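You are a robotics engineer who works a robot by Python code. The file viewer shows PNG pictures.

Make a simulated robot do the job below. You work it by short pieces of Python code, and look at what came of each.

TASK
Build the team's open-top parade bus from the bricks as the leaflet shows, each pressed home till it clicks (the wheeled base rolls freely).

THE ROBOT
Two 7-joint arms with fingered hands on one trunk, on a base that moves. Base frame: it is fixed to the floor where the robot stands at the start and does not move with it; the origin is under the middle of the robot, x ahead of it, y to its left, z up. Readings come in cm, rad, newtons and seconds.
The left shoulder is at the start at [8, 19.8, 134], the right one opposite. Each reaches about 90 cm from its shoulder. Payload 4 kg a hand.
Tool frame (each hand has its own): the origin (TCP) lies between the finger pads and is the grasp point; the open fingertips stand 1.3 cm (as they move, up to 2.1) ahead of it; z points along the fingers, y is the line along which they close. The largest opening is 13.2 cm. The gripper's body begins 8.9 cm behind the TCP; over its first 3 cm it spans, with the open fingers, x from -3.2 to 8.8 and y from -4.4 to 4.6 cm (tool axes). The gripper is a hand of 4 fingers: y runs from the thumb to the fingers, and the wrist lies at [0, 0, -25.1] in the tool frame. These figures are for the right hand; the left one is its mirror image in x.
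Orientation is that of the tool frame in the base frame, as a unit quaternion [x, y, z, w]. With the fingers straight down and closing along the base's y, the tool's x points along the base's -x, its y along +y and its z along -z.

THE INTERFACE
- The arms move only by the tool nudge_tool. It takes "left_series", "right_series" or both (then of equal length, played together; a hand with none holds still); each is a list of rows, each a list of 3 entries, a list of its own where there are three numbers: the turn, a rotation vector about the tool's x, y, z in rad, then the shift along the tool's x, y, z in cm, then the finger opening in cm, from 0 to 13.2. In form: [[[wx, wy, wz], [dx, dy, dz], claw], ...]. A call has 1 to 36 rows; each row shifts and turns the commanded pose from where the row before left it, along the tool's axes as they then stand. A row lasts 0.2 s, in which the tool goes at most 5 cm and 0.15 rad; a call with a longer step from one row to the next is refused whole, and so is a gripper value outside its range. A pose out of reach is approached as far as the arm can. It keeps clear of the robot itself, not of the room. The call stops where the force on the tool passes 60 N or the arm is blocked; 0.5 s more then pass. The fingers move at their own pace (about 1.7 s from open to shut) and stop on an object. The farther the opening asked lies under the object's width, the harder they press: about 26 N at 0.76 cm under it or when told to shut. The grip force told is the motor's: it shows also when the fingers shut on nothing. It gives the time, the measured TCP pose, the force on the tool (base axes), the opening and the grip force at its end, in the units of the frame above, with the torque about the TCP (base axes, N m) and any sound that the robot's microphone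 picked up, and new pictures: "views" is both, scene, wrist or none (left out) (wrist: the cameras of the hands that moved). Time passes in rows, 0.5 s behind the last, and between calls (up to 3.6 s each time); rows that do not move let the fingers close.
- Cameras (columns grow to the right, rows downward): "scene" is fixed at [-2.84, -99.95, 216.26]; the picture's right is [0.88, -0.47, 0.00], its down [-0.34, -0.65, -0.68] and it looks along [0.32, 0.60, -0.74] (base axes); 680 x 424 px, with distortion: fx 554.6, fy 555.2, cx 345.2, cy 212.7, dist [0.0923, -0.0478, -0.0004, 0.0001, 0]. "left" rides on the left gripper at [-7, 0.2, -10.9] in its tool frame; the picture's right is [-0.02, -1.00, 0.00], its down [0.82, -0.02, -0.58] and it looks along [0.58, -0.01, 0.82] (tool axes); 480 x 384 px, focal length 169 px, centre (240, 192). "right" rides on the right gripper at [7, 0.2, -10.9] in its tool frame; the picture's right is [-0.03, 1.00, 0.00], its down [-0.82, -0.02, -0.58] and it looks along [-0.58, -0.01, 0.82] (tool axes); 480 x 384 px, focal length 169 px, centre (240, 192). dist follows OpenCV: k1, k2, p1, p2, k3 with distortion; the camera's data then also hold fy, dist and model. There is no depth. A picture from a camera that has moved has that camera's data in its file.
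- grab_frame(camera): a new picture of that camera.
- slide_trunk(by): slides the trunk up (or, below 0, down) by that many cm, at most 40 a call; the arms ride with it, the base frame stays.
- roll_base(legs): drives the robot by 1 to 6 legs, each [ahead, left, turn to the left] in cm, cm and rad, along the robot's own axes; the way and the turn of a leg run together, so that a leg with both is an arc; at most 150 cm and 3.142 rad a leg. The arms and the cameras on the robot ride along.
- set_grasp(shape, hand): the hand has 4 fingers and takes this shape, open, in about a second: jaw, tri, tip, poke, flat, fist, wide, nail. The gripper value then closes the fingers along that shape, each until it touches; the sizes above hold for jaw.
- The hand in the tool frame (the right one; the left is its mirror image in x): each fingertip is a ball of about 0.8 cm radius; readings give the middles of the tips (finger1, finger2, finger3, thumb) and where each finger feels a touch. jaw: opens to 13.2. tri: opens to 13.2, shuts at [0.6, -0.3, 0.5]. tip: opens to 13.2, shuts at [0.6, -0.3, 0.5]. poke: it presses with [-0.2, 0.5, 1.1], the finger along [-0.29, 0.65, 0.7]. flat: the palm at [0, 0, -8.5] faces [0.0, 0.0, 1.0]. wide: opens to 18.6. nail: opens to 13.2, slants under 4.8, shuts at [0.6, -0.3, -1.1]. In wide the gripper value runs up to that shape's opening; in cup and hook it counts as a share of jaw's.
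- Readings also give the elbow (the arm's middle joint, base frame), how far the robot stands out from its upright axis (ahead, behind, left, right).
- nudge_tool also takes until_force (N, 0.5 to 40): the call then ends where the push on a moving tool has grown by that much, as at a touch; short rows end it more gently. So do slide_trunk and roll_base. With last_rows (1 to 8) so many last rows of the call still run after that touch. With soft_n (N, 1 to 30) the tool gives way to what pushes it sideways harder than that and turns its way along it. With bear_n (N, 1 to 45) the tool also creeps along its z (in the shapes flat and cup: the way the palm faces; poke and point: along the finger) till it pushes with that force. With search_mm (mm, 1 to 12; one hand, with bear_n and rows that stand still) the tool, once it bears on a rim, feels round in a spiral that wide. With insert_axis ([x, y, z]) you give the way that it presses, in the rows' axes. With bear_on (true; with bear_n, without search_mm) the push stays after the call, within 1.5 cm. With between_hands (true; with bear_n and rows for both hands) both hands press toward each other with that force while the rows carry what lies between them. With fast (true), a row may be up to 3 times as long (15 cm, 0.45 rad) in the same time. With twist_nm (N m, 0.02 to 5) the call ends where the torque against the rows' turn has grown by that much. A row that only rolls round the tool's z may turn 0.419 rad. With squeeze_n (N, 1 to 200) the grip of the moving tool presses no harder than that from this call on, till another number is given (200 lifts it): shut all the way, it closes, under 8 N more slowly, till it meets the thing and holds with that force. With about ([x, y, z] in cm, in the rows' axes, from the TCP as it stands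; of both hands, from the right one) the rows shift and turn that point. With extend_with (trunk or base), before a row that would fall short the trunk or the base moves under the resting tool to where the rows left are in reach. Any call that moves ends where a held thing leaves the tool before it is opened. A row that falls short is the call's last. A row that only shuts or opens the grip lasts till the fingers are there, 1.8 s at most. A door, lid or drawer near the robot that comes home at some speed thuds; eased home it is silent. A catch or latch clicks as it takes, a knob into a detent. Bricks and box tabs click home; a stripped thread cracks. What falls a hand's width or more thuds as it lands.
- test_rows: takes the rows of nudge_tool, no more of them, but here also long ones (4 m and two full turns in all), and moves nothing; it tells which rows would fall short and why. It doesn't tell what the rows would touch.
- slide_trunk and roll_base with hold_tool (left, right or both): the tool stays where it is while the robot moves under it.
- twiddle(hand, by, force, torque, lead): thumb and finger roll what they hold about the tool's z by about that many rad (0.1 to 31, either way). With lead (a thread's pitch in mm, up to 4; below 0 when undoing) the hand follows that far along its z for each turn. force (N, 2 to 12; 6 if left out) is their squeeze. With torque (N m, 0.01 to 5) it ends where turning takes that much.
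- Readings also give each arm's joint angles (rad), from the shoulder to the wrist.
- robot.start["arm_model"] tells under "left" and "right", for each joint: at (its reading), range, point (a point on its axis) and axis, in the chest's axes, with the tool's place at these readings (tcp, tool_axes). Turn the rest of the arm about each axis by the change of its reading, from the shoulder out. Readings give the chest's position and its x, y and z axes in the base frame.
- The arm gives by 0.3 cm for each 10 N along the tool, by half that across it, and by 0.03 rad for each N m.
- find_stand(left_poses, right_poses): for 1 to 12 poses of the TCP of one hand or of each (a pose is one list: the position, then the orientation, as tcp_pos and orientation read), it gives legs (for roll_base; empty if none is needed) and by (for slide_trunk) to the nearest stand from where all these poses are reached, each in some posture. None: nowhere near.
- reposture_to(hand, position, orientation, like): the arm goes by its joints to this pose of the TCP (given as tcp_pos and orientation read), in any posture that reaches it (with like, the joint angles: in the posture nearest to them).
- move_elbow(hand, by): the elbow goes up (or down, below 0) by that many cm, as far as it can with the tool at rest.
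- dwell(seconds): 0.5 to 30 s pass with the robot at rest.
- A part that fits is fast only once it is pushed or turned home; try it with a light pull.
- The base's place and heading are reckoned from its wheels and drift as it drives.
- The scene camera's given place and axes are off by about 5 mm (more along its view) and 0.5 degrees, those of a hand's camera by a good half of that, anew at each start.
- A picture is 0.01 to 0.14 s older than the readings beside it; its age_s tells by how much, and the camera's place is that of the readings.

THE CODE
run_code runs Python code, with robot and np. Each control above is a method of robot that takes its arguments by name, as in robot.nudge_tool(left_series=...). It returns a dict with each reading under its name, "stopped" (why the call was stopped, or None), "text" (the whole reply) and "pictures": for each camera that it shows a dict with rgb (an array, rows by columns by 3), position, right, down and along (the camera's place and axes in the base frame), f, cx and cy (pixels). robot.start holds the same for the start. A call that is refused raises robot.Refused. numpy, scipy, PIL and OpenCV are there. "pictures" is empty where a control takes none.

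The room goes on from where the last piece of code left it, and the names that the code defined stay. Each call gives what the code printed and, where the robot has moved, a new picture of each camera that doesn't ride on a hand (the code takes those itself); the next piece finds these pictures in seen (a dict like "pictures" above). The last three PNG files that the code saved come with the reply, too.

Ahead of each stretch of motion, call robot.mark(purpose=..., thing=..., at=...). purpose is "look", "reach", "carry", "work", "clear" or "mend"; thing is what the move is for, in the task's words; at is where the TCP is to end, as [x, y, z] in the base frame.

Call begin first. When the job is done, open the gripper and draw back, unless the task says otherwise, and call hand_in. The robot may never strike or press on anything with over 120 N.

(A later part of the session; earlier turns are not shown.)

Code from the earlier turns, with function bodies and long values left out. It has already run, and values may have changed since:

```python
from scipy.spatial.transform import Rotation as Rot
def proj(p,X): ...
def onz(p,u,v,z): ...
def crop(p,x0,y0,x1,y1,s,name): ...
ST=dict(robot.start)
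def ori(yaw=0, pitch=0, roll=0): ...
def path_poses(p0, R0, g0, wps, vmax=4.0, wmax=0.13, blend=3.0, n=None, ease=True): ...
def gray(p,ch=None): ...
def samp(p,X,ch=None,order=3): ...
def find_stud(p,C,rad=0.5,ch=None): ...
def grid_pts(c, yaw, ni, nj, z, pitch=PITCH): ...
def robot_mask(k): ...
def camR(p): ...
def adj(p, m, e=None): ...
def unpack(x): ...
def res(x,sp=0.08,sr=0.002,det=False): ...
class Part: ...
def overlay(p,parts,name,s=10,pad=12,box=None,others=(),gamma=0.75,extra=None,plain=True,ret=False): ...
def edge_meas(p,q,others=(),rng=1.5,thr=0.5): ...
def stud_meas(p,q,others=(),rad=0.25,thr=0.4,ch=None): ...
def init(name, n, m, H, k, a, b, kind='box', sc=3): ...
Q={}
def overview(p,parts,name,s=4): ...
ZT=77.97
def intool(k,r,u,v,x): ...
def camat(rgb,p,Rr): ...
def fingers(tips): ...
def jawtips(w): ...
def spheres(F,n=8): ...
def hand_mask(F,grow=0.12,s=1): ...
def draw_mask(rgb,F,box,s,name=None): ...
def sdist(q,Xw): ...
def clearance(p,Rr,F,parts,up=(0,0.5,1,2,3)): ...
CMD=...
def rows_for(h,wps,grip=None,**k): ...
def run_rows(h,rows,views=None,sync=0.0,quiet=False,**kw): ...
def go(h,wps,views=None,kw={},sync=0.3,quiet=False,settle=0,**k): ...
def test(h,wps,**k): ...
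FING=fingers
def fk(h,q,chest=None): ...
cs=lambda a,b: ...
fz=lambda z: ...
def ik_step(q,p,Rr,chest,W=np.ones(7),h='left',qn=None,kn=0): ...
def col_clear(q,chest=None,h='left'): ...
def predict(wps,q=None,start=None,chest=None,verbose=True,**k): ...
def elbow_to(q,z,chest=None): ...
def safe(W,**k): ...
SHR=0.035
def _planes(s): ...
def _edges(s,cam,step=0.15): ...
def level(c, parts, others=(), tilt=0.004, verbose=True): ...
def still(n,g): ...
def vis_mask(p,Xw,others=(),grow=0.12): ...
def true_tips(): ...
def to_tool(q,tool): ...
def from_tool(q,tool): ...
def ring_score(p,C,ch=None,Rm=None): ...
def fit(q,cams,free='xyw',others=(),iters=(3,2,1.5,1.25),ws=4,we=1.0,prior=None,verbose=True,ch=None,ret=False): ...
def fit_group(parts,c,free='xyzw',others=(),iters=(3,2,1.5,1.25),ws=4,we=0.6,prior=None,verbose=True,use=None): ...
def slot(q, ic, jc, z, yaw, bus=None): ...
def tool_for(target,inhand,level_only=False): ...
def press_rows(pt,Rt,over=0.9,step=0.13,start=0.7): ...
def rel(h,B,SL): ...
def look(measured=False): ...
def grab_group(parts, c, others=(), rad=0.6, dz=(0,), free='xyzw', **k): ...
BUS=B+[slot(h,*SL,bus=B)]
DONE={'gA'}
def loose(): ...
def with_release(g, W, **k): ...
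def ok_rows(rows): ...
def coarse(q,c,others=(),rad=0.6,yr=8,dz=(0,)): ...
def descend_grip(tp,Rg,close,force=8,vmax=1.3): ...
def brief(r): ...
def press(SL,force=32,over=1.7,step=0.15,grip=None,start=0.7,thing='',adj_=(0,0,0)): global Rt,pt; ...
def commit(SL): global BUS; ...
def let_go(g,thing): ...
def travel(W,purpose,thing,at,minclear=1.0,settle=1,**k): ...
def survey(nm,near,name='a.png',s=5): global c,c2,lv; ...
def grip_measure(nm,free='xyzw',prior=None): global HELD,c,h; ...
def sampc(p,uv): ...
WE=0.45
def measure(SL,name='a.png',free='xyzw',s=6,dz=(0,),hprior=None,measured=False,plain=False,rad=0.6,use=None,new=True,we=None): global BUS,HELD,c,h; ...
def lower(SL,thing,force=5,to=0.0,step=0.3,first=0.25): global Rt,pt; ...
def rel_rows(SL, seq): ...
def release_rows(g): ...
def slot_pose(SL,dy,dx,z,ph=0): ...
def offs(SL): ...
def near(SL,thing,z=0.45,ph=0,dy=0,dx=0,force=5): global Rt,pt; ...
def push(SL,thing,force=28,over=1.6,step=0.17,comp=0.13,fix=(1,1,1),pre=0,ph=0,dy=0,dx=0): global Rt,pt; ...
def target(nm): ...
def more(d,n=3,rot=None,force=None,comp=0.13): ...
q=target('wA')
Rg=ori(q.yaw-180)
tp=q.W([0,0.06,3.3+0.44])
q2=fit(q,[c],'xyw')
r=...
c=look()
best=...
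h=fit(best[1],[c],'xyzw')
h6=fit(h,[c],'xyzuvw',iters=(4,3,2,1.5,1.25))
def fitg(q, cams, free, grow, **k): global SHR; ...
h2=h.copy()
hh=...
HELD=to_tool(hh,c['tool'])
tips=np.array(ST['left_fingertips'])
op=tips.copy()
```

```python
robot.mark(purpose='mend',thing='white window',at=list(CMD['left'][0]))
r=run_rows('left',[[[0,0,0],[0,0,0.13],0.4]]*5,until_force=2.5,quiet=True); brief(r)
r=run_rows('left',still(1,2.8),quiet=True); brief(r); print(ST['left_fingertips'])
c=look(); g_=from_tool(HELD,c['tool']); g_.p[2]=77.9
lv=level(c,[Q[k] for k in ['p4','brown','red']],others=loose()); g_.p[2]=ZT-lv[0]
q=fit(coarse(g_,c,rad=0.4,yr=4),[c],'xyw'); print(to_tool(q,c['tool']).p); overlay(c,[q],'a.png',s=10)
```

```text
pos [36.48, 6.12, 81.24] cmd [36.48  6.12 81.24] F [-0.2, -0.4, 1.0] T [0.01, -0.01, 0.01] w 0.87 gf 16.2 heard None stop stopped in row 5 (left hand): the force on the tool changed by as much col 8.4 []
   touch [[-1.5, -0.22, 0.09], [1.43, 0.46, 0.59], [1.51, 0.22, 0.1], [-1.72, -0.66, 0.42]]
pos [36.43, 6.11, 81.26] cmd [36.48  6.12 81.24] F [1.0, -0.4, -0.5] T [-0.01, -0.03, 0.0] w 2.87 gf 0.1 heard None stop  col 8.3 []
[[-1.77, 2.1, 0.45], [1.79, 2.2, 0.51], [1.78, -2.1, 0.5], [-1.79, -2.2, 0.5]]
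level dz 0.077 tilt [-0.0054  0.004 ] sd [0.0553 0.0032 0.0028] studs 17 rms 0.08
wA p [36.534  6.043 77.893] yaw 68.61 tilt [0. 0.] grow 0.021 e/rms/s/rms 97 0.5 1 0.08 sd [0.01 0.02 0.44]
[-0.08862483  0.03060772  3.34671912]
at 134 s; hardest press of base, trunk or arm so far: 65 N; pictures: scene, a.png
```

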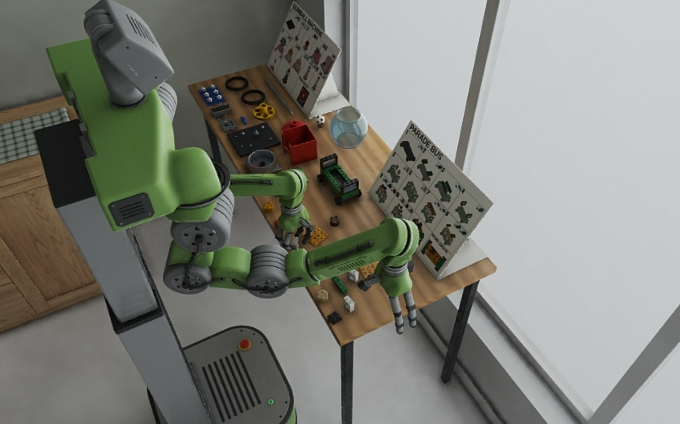

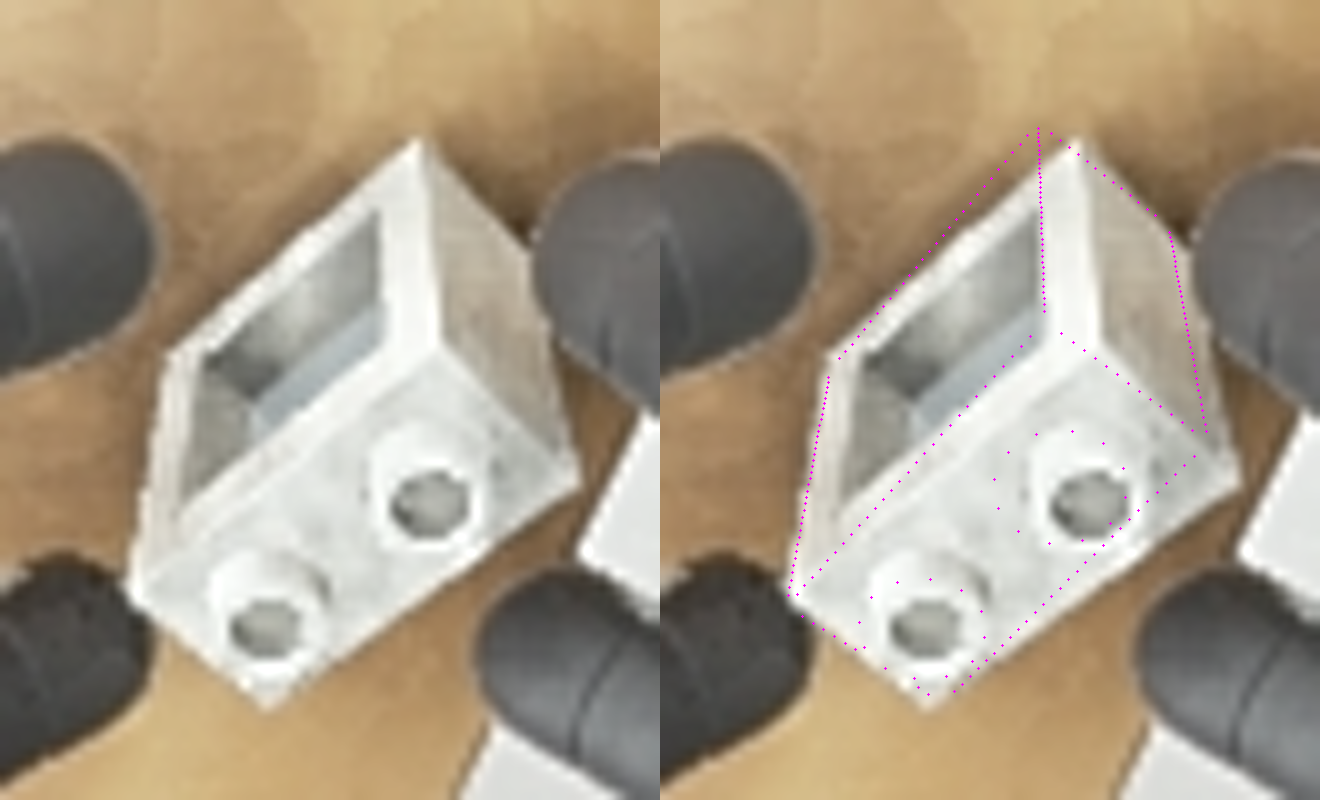

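```python
q=fit(coarse(q,c,rad=0.5,yr=20),[c],'xyw'); print(to_tool(q,c['tool']).p); overlay(c,[q],'b.png',s=8)
assert q.sd[2]<0.02 and 50<q.yaw<66
Rg=ori(q.yaw-180); tp=q.W([0,0.06,3.3+0.44])
p0,R0=CMD['left']; mn=min(min(clearance(p,Rr,fingers(ST['left_fingertips']),[q],up=(0,)).values()) for p,Rr,_ in path_poses(p0,R0,2.8,[(tp,Rg)])); print('turn clearance',mn)
if mn>0.08:
    r=go('left',[(tp,Rg)],sync=0,quiet=True,settle=1); brief(r)
    c=look(); q2=fit(coarse(q,c,rad=0.3,yr=10),[c],'xyw'); print(to_tool(q2,c['tool']).p,q2.yaw-q.yaw); overlay(c,[q2],'a.png',s=8)
    draw_mask(c['rgb'],FING(c['tips']),(190,110,290,230),7,'l.png')
```

```text
wA p [36.387  6.1   77.893] yaw 59.69 tilt [0. 0.] grow 0.027 e/rms/s/rms 132 0.28 2 0.14 sd [0.01 0.01 0.37]
[ 0.00578571 -0.09466003  3.34671912]
turn clearance 0.21
pos [36.27, 6.14, 81.59] cmd [36.34  6.13 81.63] F [-0.6, 0.3, 0.3] T [0.01, 0.01, 0.0] w 2.83 gf 0.0 heard None stop  col 8.5 []
wA p [36.495  5.99  77.893] yaw 60.16 tilt [0. 0.] grow 0.033 e/rms/s/rms 103 0.19 2 0.06 sd [0.01 0.01 0.35]
[-0.04019779  0.2080408   3.74      ] 0.4771459458747671
at 136 s; hardest press of base, trunk or arm so far: 65 N; pictures: scene, b.png, a.png, l.png
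```

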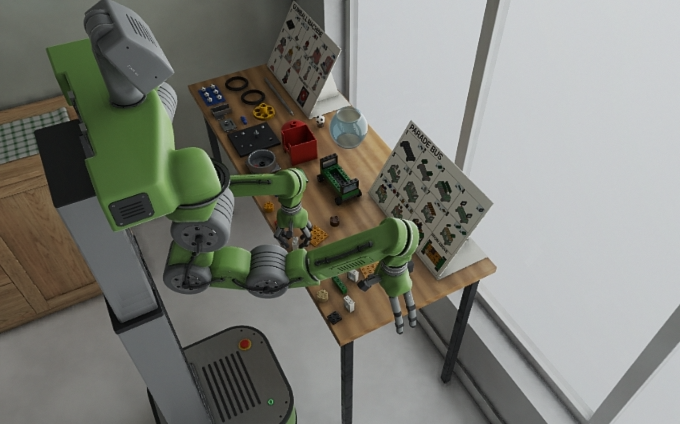

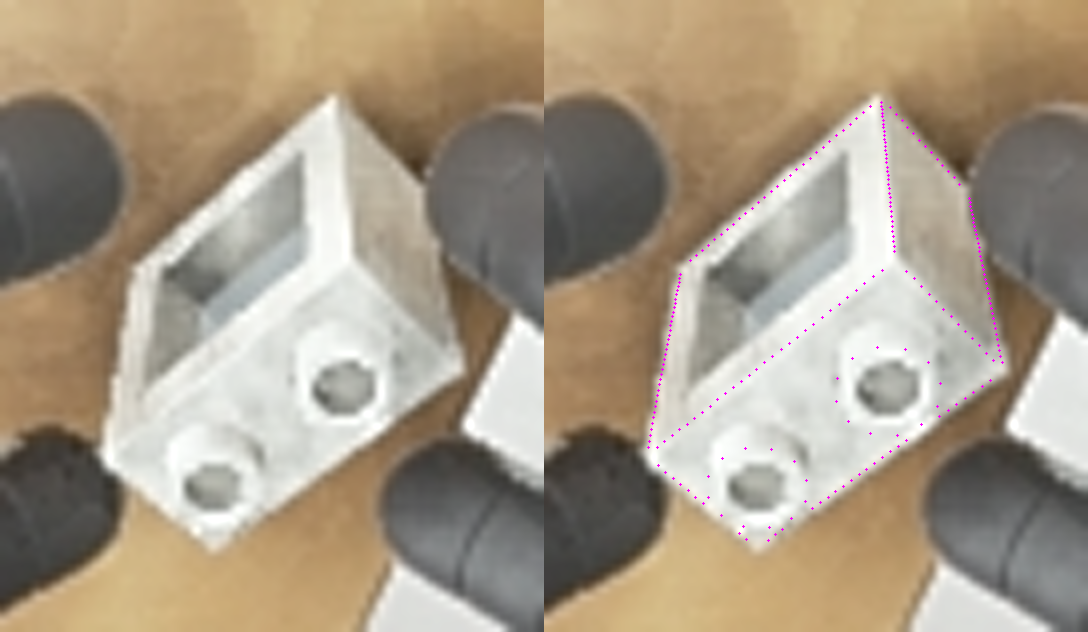

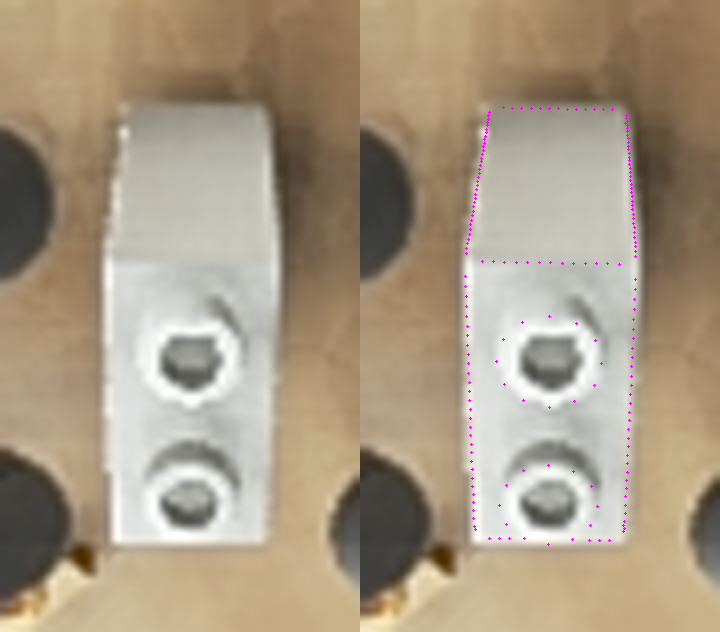

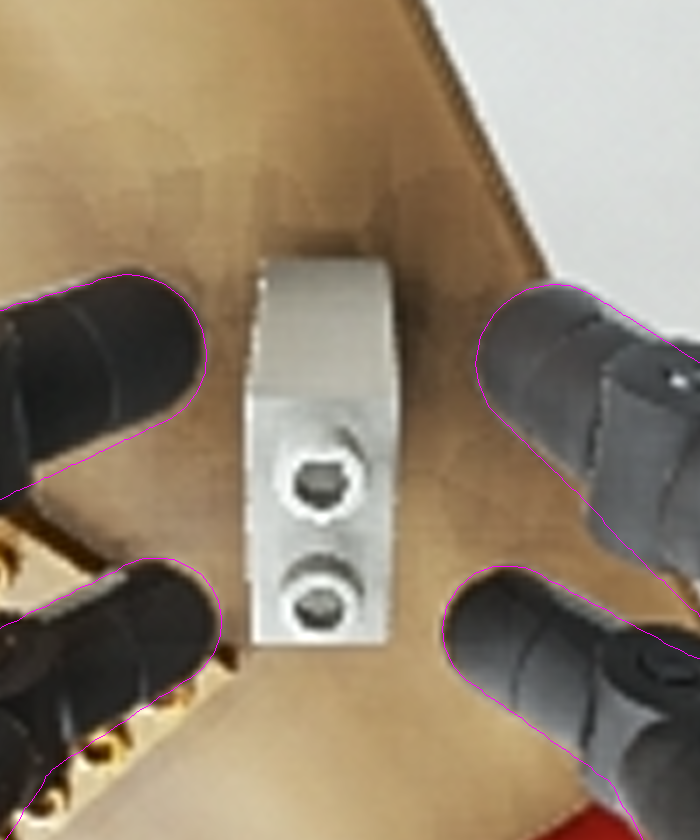

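```python
rows=[[[0,0,0],[-0.02,0.17,0],2.1],[[0,0,0],[0,0,0],2.1],[[0,0,0],[0,0,0],1.5],[[0,0,0],[0,0,0],0.45]]
r=run_rows('left',rows,quiet=True); brief(r); print(ST['left_fingertips'])
Q['wA']=q2.copy(); Q['wA'].p[2]=ZT
c=look(); h=fitg(coarse(q2,c,rad=0.3,yr=10),[c],'xyzw',0.03,prior=[1,1,0.12,1]); HELD=to_tool(h,c['tool']); print(HELD.p); h6=fitg(h,[c],'xyzuvw',0.03,prior=[1,1,0.12,1,1,1]); overlay(c,[h],'a.png',s=10)
```

```text
pos [36.51, 6.1, 81.68] cmd [36.47  6.03 81.63] F [0.0, 0.0, -0.3] T [0.0, 0.01, 0.01] w 1.78 gf 17.8 heard None stop  col 8.5 []
   touch [[-1.81, 0.52, 0.16], None, None, [-1.54, -1.07, 0.37]]
[[-1.81, 0.99, 0.21], [1.86, 0.59, 0.1], [1.75, -0.5, 0.14], [-1.92, -1.53, 0.29]]
wA p [36.297  6.023 77.844] yaw 63.05 tilt [0. 0.] grow -0.011 e/rms/s/rms 36 0.43 1 0.26 sd [0.05 0.08 0.15 1.59]
[-0.09138819 -0.14933485  3.78937338]
wA p [36.555  6.175 77.839] yaw 56.83 tilt [-1.81 -2.47] grow -0.003 e/rms/s/rms 33 0.5 1 0.0 sd [0.08 0.08 0.14 0.78 0.64 2.58]
at 137 s; hardest press of base, trunk or arm so far: 65 N; pictures: scene, a.png
```

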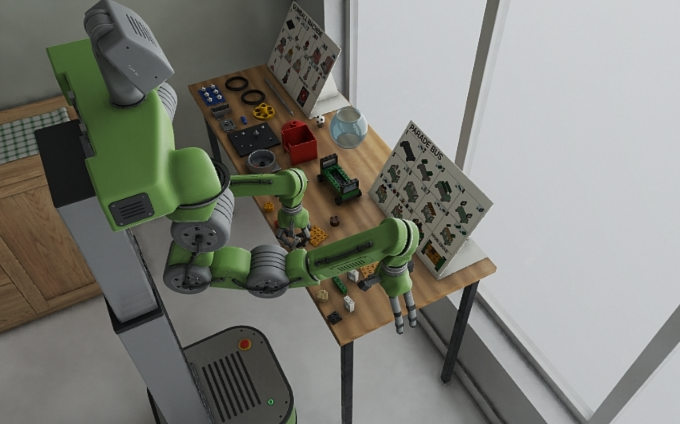

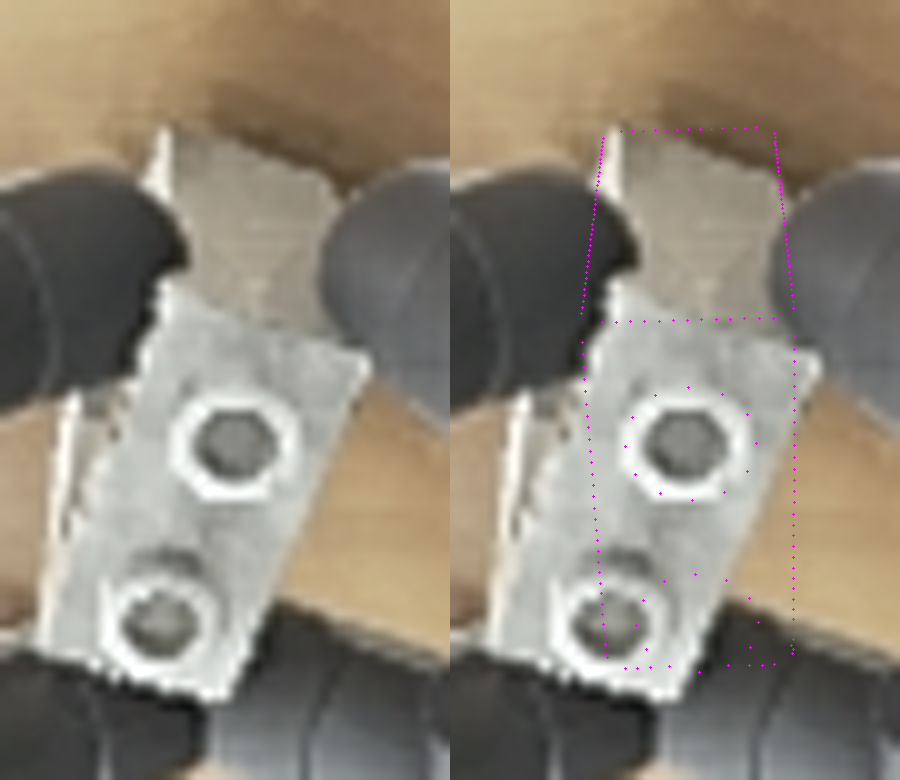

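```python
robot.mark(purpose='mend',thing='white window',at=list(CMD['left'][0]))
r=run_rows('left',[[[0,0,0],[0,0,0.1],0.45]]*2+still(1,2.8),until_force=3,quiet=True); brief(r)
if ST['left_gripper_width']<2.4: r=run_rows('left',still(1,2.8),quiet=True); brief(r)
c=look(); g_=q2.copy(); g_.R=Rot.from_euler('z',-18,degrees=True)*g_.R
lv=level(c,[Q[k] for k in ['p4','brown','red']],others=loose()); g_.p[2]=77.9
q=fit(coarse(g_,c,rad=0.7,yr=30),[c],'xyw'); print(to_tool(q,c['tool']).p); overlay(c,[q],'a.png',s=10)
```

```text
pos [36.37, 6.03, 81.34] cmd [36.47  6.03 81.43] F [-0.5, -0.4, 1.0] T [-0.03, 0.0, 0.0] w 2.7 gf 0.0 heard None stop  col 8.6 []
level dz -0.064 tilt [-0.0004  0.    ] sd [0.2232 0.0045 0.0048] studs 2 rms 0.01
wA p [36.587  5.578 77.9  ] yaw 38.17 tilt [0. 0.] grow 0.048 e/rms/s/rms 133 0.5 2 0.31 sd [0.01 0.01 0.37]
[-0.32951471  0.3260212   3.53328088]
at 139 s; hardest press of base, trunk or arm so far: 65 N; pictures: scene, a.png
```

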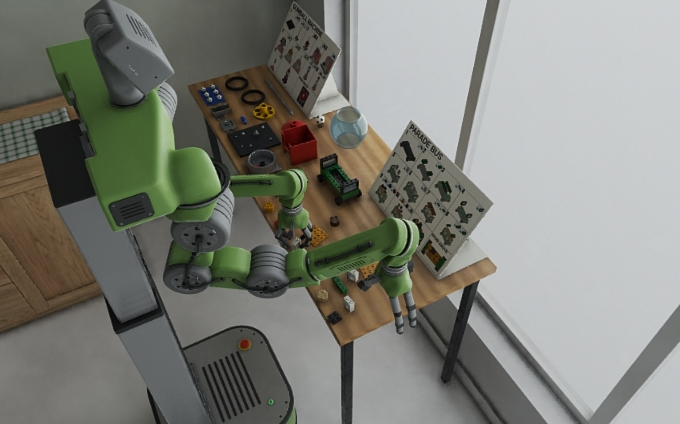

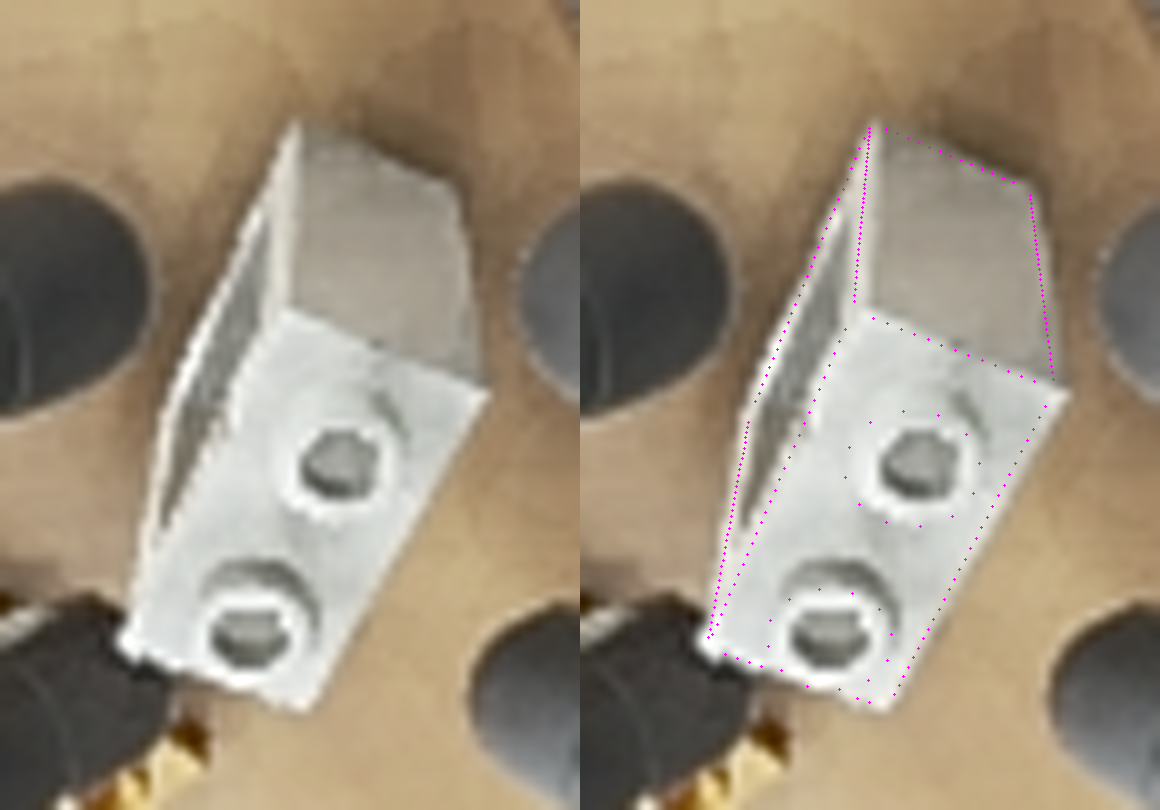

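```python
c=look(); q=fit(coarse(q,c,rad=0.3,yr=6),[c],'xyw'); qz=fitg(q,[c],'xyzw',0.03); overlay(c,[q],'b.png',s=8)
Rg=ori(q.yaw-180); tp=q.W([1.8,0.02,3.52+0.42])
p0,R0=CMD['left']; Wp=[(q.W([0.2,0,3.9]),Rg),(tp,Rg)]
mn=min(min(clearance(p,Rr,fingers(ST['left_fingertips']),[q],up=(0,)).values()) for p,Rr,_ in path_poses(p0,R0,2.8,Wp,vmax=1,blend=0.3)); print('clearance',mn,tp)
if mn>0.05 and q.sd[2]<0.02:
    r=go('left',Wp,sync=0,quiet=True,settle=1,vmax=1,blend=0.3); brief(r)
    c=look(); q2=fit(coarse(q,c,rad=0.3,yr=10),[c],'xyw'); print(to_tool(q2,c['tool']).p,q2.yaw-q.yaw); overlay(c,[q2],'a.png',s=8)
```

```text
wA p [36.587  5.579 77.9  ] yaw 38.17 tilt [0. 0.] grow 0.049 e/rms/s/rms 134 0.5 2 0.31 sd [0.01 0.01 0.38]
wA p [36.631  5.643 77.781] yaw 38.14 tilt [0. 0.] grow 0.034 e/rms/s/rms 135 0.42 2 0.37 sd [0.04 0.06 0.11 0.35]
clearance 0.06 [37.9894806  6.7066831 81.84     ]
pos [38.03, 6.64, 81.68] cmd [37.99  6.71 81.84] F [0.4, 0.6, -0.5] T [-0.01, 0.02, -0.01] w 2.86 gf 0.1 heard None stop  col 7.8 []
wA p [36.607  5.577 77.9  ] yaw 36.71 tilt [0. 0.] grow 0.039 e/rms/s/rms 107 0.23 2 0.13 sd [0.01 0.01 0.34]
[-1.78471194  0.03389421  3.94      ] -1.4637866063837635
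at 140 s; hardest press of base, trunk or arm so far: 65 N; pictures: scene, b.png, a.png
```

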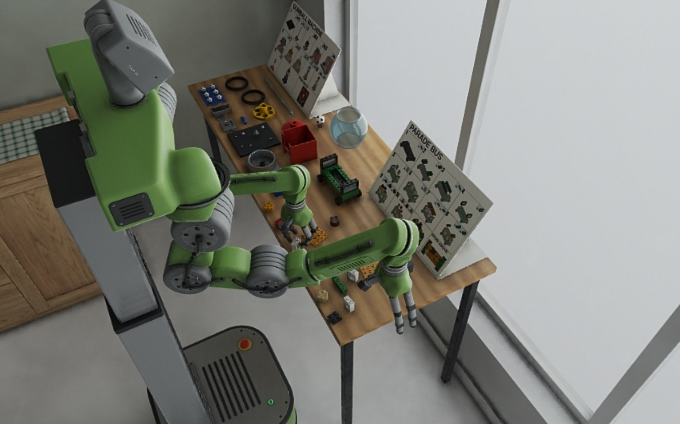

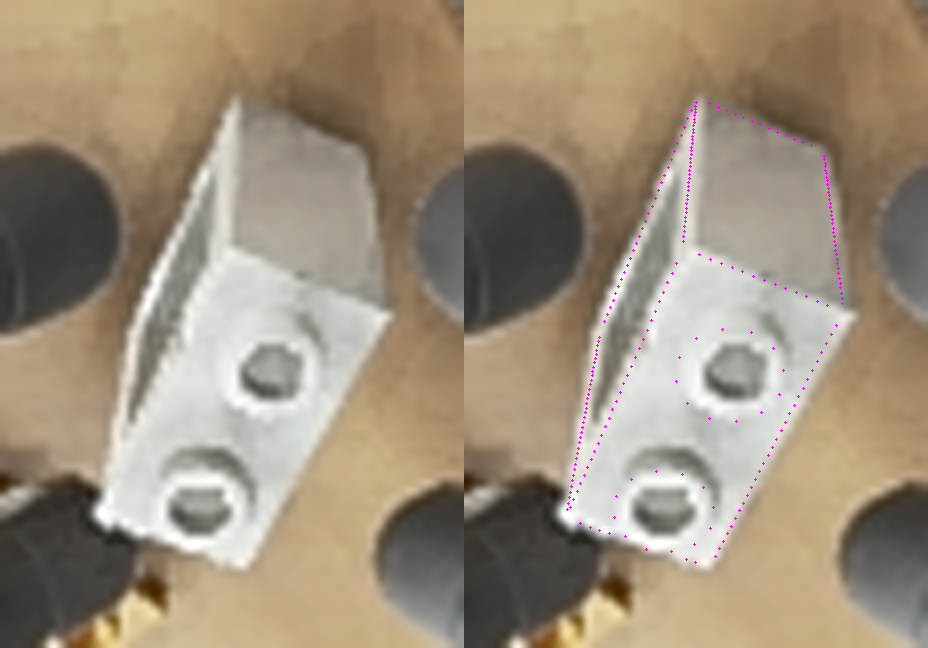

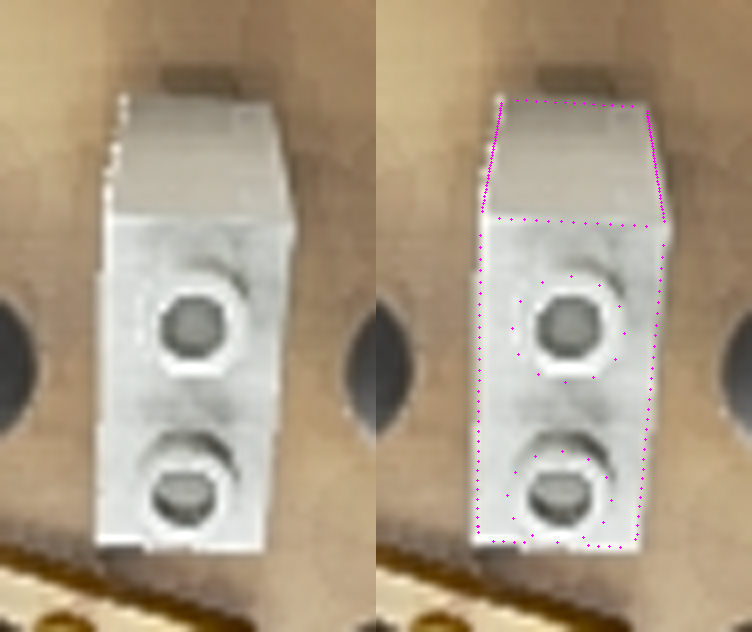

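```python
r=run_rows('left',still(1,2.0)+still(1,0.3),quiet=True); brief(r); print(ST['left_fingertips'])
c=look(); h=fitg(coarse(q2,c,rad=0.3,yr=10),[c],'xyzw',0.03,prior=[1,1,0.15,1]); HELD=to_tool(h,c['tool']); print(HELD.p); h6=fitg(h,[c],'xyzuvw',0.03,prior=[1,1,0.15,1,1,1]); overlay(c,[h],'a.png',s=10)
```

```text
pos [38.04, 6.62, 81.69] cmd [37.99  6.71 81.84] F [-0.2, 0.1, 0.5] T [-0.02, 0.02, 0.0] w 1.67 gf 25.9 heard None stop  col 7.9 []
   touch [[-1.88, 0.62, 0.32], None, None, [-1.92, -0.85, 0.26]]
[[-1.76, 1.23, 0.3], [1.83, 0.52, -0.07], [1.81, -0.48, -0.01], [-1.86, -1.27, 0.28]]
wA p [36.548  5.534 78.106] yaw 38.77 tilt [0. 0.] grow -0.003 e/rms/s/rms 88 0.19 2 0.11 sd [0.03 0.03 0.08 0.33]
[-1.85755467  0.03131095  3.73404758]
wA p [36.572  5.497 78.129] yaw 38.36 tilt [-0.51  0.48] grow -0.003 e/rms/s/rms 88 0.16 2 0.04 sd [0.03 0.03 0.07 0.33 0.32 0.38]
at 142 s; hardest press of base, trunk or arm so far: 65 N; pictures: scene, a.png
```

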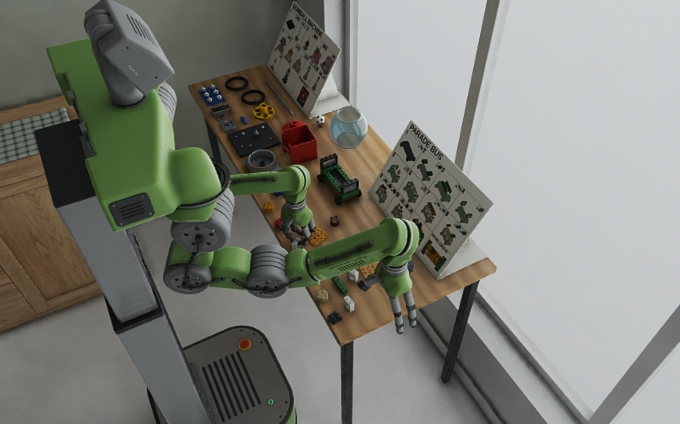

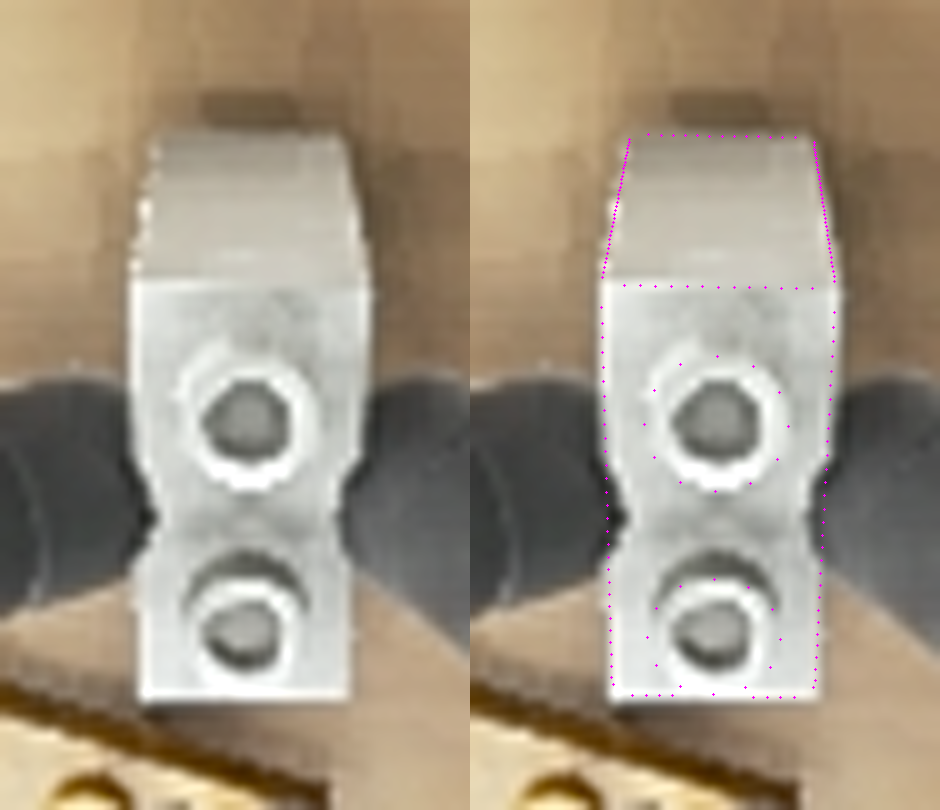

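```python
DONE.add('wA')
def measure(SL,name='a.png',free='xyzw',s=6,dz=(0,),hprior=None,measured=False,plain=False,rad=0.6,use=None,new=True,we=None,grow=0.0,iters=(3,2,1.5,1.25)):
    global BUS,HELD,c,h
    if new: c=look(measured)
    h=fitg(from_tool(HELD,c['tool']),[c],free,grow,prior=hprior,we=we or WE,iters=iters); old=HELD; HELD=to_tool(h,c['tool']); print('   in hand',HELD.p.round(2),'moved',(HELD.p-old.p).round(2))
    BUS=grab_group(BUS,c,others=[h],dz=dz,rad=rad,use=use,we=WE); rel(h,BUS,SL)
    if name: overlay(c,BUS+[h],name,s=s,plain=plain)
WW=dict(free='xyzuvw',hprior=[1,1,0.05,0.03,0.03,1],grow=0.03,we=0.8)
SL=(7,3.5,1.92,0); pt,Rt=tool_for(slot(HELD,*SL),HELD); p0,R0=CMD['left']; print(pt,Rt.as_euler('zyx',degrees=True),clearance(pt,Rt,fingers(jawtips(2.4)),BUS))
travel([(p0+[0,0,6],R0),(pt+[-8,-4,5.8],ori(-95)),(pt+[0,0,4.8],Rt),(pt+[0,0,1.15],Rt)],'carry','white window',pt,vmax=3,blend=2)
measure(SL,plain=True,s=5,**WW)
```

```text
[63.49437038 22.15359749 86.76590401] [-91.26825932   0.         180.        ] {'l6A': 2.32, 'kB': 2.47, 'gB': 2.6, 'l6B': 2.79}
q [ 0.04  0.49  0.78  0.3   0.61 -1.9   0.59] min column clearance 3.8 err 0.000 max dq 0.16
pos [63.61, 22.11, 87.88] cmd [63.53 22.14 87.91] F [-0.4, 0.0, -0.9] T [-0.01, 0.0, 0.02] w 1.52 gf 25.8 heard None stop  col 18.5 []
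   touch [[-1.77, 0.78, 0.37], None, None, [-1.92, -0.83, 0.34]]
wA p [63.673 20.271 84.17 ] yaw 91.76 tilt [-0.88 -0.39] grow -0.001 e/rms/s/rms 86 0.12 2 0.07 sd [0.03 0.03 0.05 0.34 0.41 0.53]
   in hand [-1.87  0.1   3.74] moved [-0.01  0.07  0.  ]
BUS p [61.177 23.461 80.293] yaw 91.71 tilt [0. 0.] e/rms/s/rms 272 0.38 10 0.3 sd [0.01 0.01 0.03 0.06]
off slot (base axes)  [ 0.002 -0.064  0.998] rot [ 0.39 -0.88  0.04]
at 146 s; hardest press of base, trunk or arm so far: 65 N; pictures: scene, a.png
```

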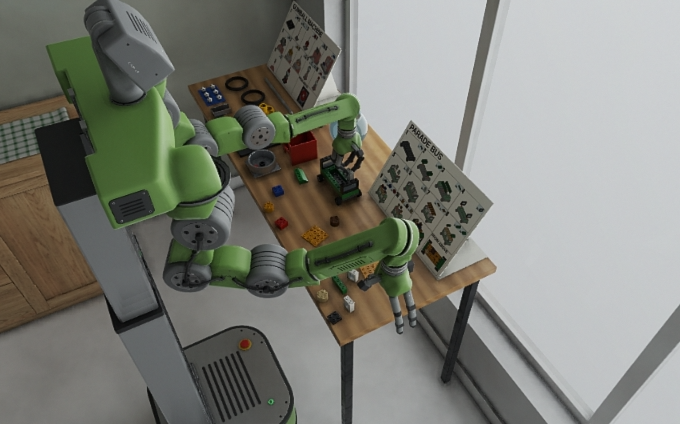

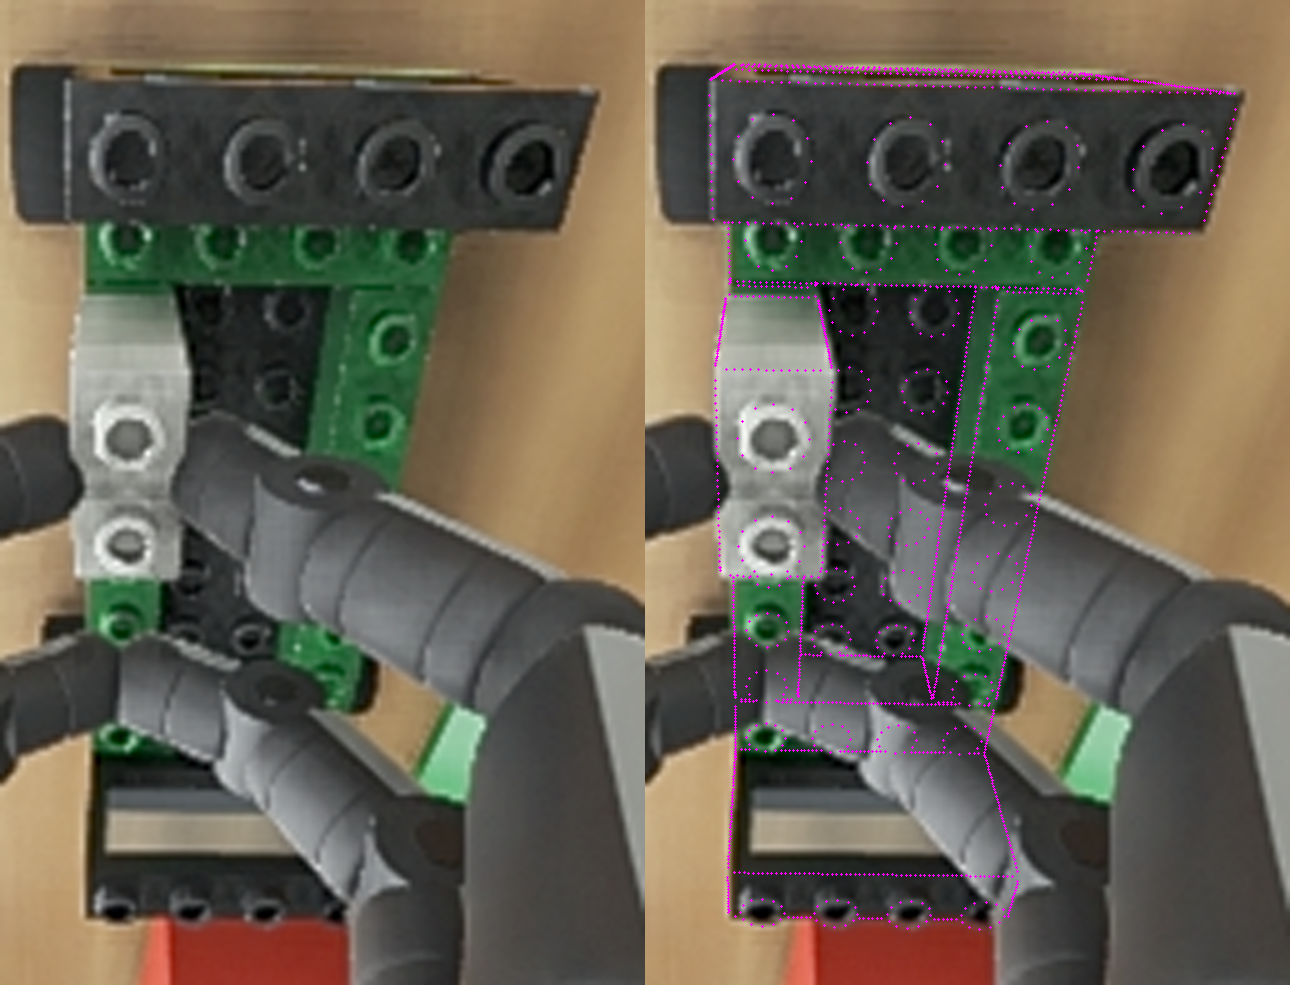

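```python
def place(SL,thing,force,over,M,ph=0,dy=0,dx=0,z=0.45,s=5):
    r=near(SL,thing,z=z,ph=ph,dy=dy,dx=dx)
    measure(SL,name=None,measured=bool(r['stopped']),**M); d,a=offs(SL)
    if np.abs(d[:2]).max()>0.25 or r['stopped']: overlay(c,BUS+[h],'a.png',s=s); print('NOT PRESSED'); return None
    r=push(SL,thing,force=force,over=over,step=0.14,ph=ph,dy=dy,dx=dx,pre=int(np.abs(d[:2]).max()>0.08))
    measure(SL,measured=True,plain=True,s=s,**M); return r
r=place(SL,'white window',16,0.6,WW)
```

```text
pos [63.6, 22.28, 87.25] cmd [63.59 22.23 87.35] F [-0.3, -0.9, 0.0] T [0.01, -0.02, 0.01] w 1.52 gf 25.9 heard None stop  col 19.1 []
   touch [[-1.85, 0.75, 0.34], None, None, [-1.86, -0.77, 0.29]]
wA p [63.675 20.346 83.61 ] yaw 91.69 tilt [-0.09 -0.03] grow -0.001 e/rms/s/rms 89 0.12 2 0.07 sd [0.03 0.03 0.06 0.34 0.41 0.51]
   in hand [-1.86  0.11  3.75] moved [0.01 0.   0.01]
BUS p [61.091 23.363 80.176] yaw 91.87 tilt [0. 0.] e/rms/s/rms 287 0.35 12 0.28 sd [0.01 0.01 0.02 0.09]
off slot (base axes)  [0.081 0.103 0.554] rot [ 0.03 -0.09 -0.17]
seat z 86.79 10 rows 
pos [63.58, 22.14, 86.78] cmd [63.41 22.12 86.19] F [0.3, -0.3, 8.7] T [-0.17, 0.02, 0.03] w 1.54 gf 26.0 heard click stop  col 19.1 []
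   touch [[-1.77, 0.77, 0.26], None, None, [-1.76, -0.75, 0.24]]
wA p [63.6   20.358 83.089] yaw 91.94 tilt [ 1.04 -0.5 ] grow -0.000 e/rms/s/rms 91 0.21 2 0.18 sd [0.04 0.06 0.08 0.6  0.6  0.55]
   in hand [-1.75  0.02  3.71] moved [ 0.11 -0.08 -0.04]
BUS p [61.183 23.443 80.26 ] yaw 91.71 tilt [0. 0.] e/rms/s/rms 284 0.39 12 0.26 sd [0.01 0.01 0.01 0.06]
off slot (base axes)  [-0.077  0.042 -0.051] rot [0.5  1.04 0.23]
at 149 s; hardest press of base, trunk or arm so far: 65 N; pictures: scene, a.png
```

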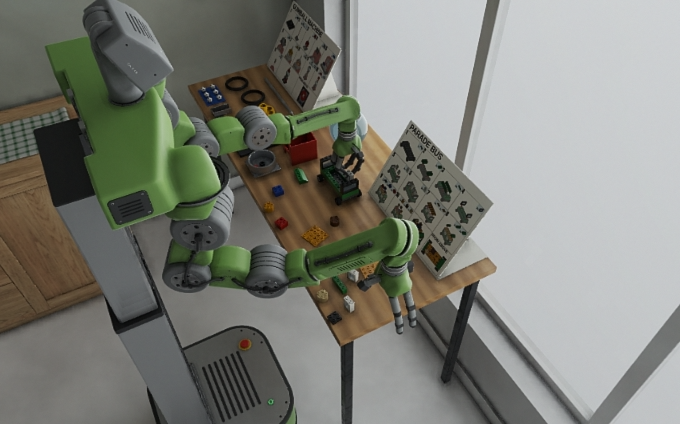

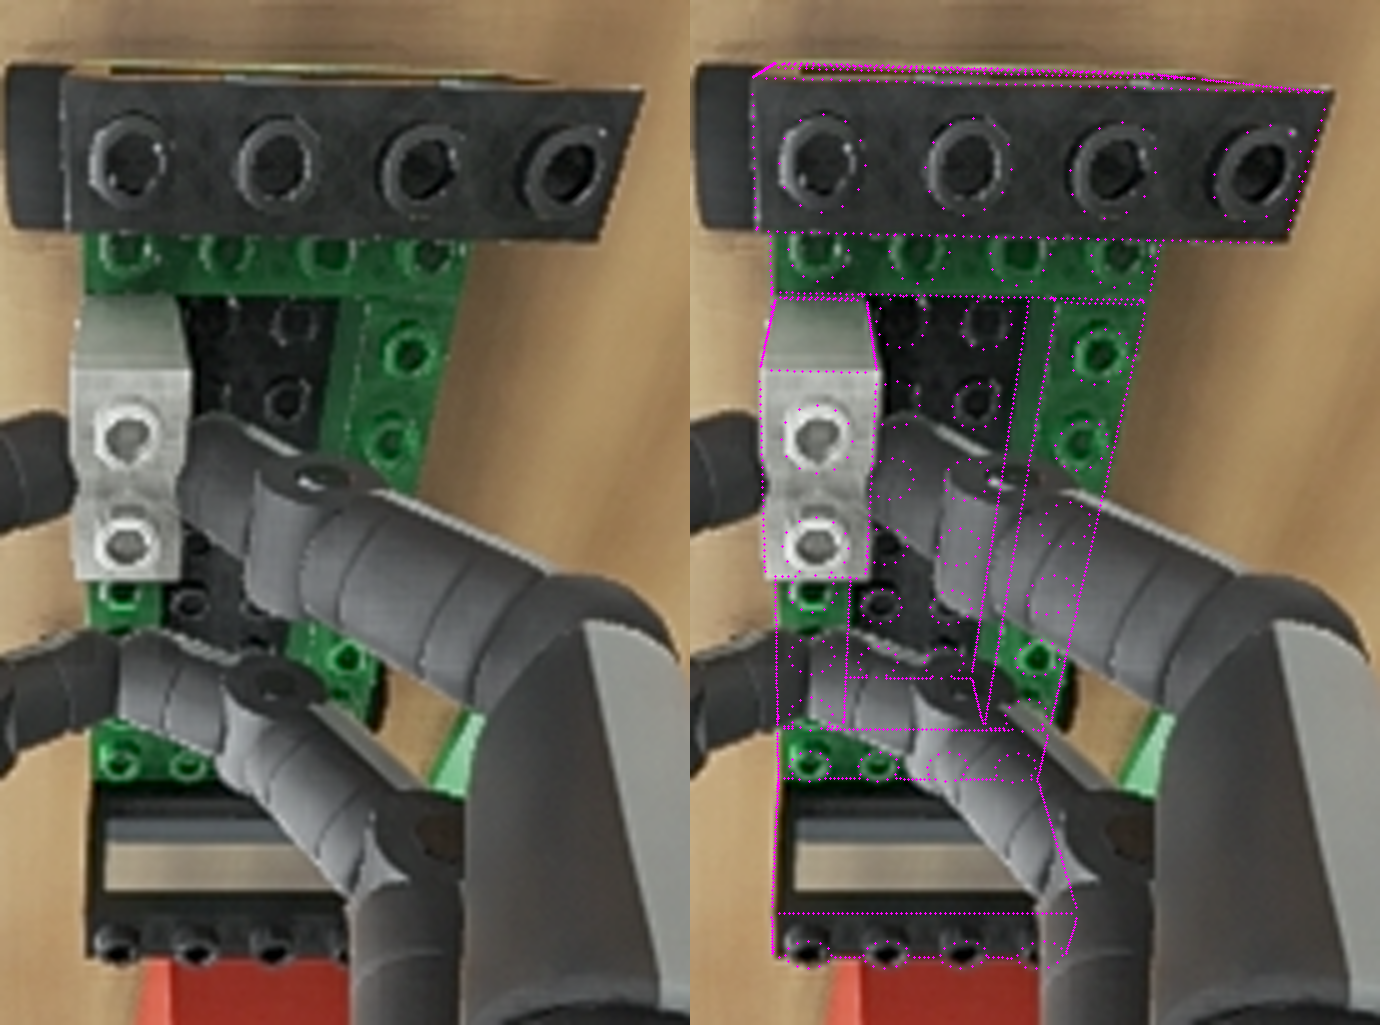

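```python
commit(SL)
def gpose(q,tyaw,ix,iy,z):
    Rg=ori(tyaw); return q.p-Rg.apply([ix,iy,0])+[0,0,z],Rg
let_go(2.5,'white window')
q=Q['wB']; print(q.p,q.yaw); hov,Rg=gpose(q,q.yaw-360,-1.8,0.03,6.6); p,Rr=CMD['left']
travel([(p+[0,0,3.2],ori(-92)),(p+[-12,-12,4],ori(-175)),(hov+[2,3,4],ori(-258)),(hov+[0,0,2],Rg),(hov,Rg)],'reach','second white window',q.p+[0,0,4],blend=2,wmax=0.145)
survey('wB',['wD','l4','wC','tan','p4'],s=4)
q=target('wB'); print(ST['left_fingertips'],ST['left_joint angles'])
```

```text
pos [63.49, 22.17, 86.83] cmd [63.5  22.13 86.8 ] F [-0.4, -0.1, -0.4] T [0.01, -0.02, -0.02] w 2.5 gf 0.0 heard None stop  col 19.1 []
[34.86642576 -7.1590374  77.97      ] 84.93322331875416
q [-0.82 -0.31  1.    1.08  0.79 -2.22 -1.62] min column clearance 6.1 err 0.000 max dq 0.12
pos [34.71, -9.25, 84.43] cmd [34.73 -9.04 84.53] F [-0.5, 0.3, 1.0] T [0.06, -0.02, -0.02] w 2.48 gf 0.1 heard None stop  col 11.4 []
level dz -0.318 tilt [ 0.0007 -0.    ] sd [0.1193 0.0046 0.0048] studs 4 rms 0.03
wB p [34.818 -6.932 77.97 ] yaw 85.11 tilt [0. 0.] grow 0.007 e/rms/s/rms 108 0.26 2 0.1 sd [0.01 0.01 0.44]
   wB shift [-0.05  0.23] 0.2;
wB p [34.823 -6.938 78.288] yaw 85.10 tilt [0. 0.] grow 0.006 e/rms/s/rms 107 0.16 2 0.06 sd [0.01 0.01 0.55]
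[[-1.85, 2.04, 0.45], [1.8, 2.04, 0.47], [1.86, -2.01, 0.5], [-1.78, -1.98, 0.57]] [-0.826, -0.314, 1.025, 1.052, 0.78, -2.203, -1.627]
at 157 s; hardest press of base, trunk or arm so far: 65 N; pictures: scene, a.png
```

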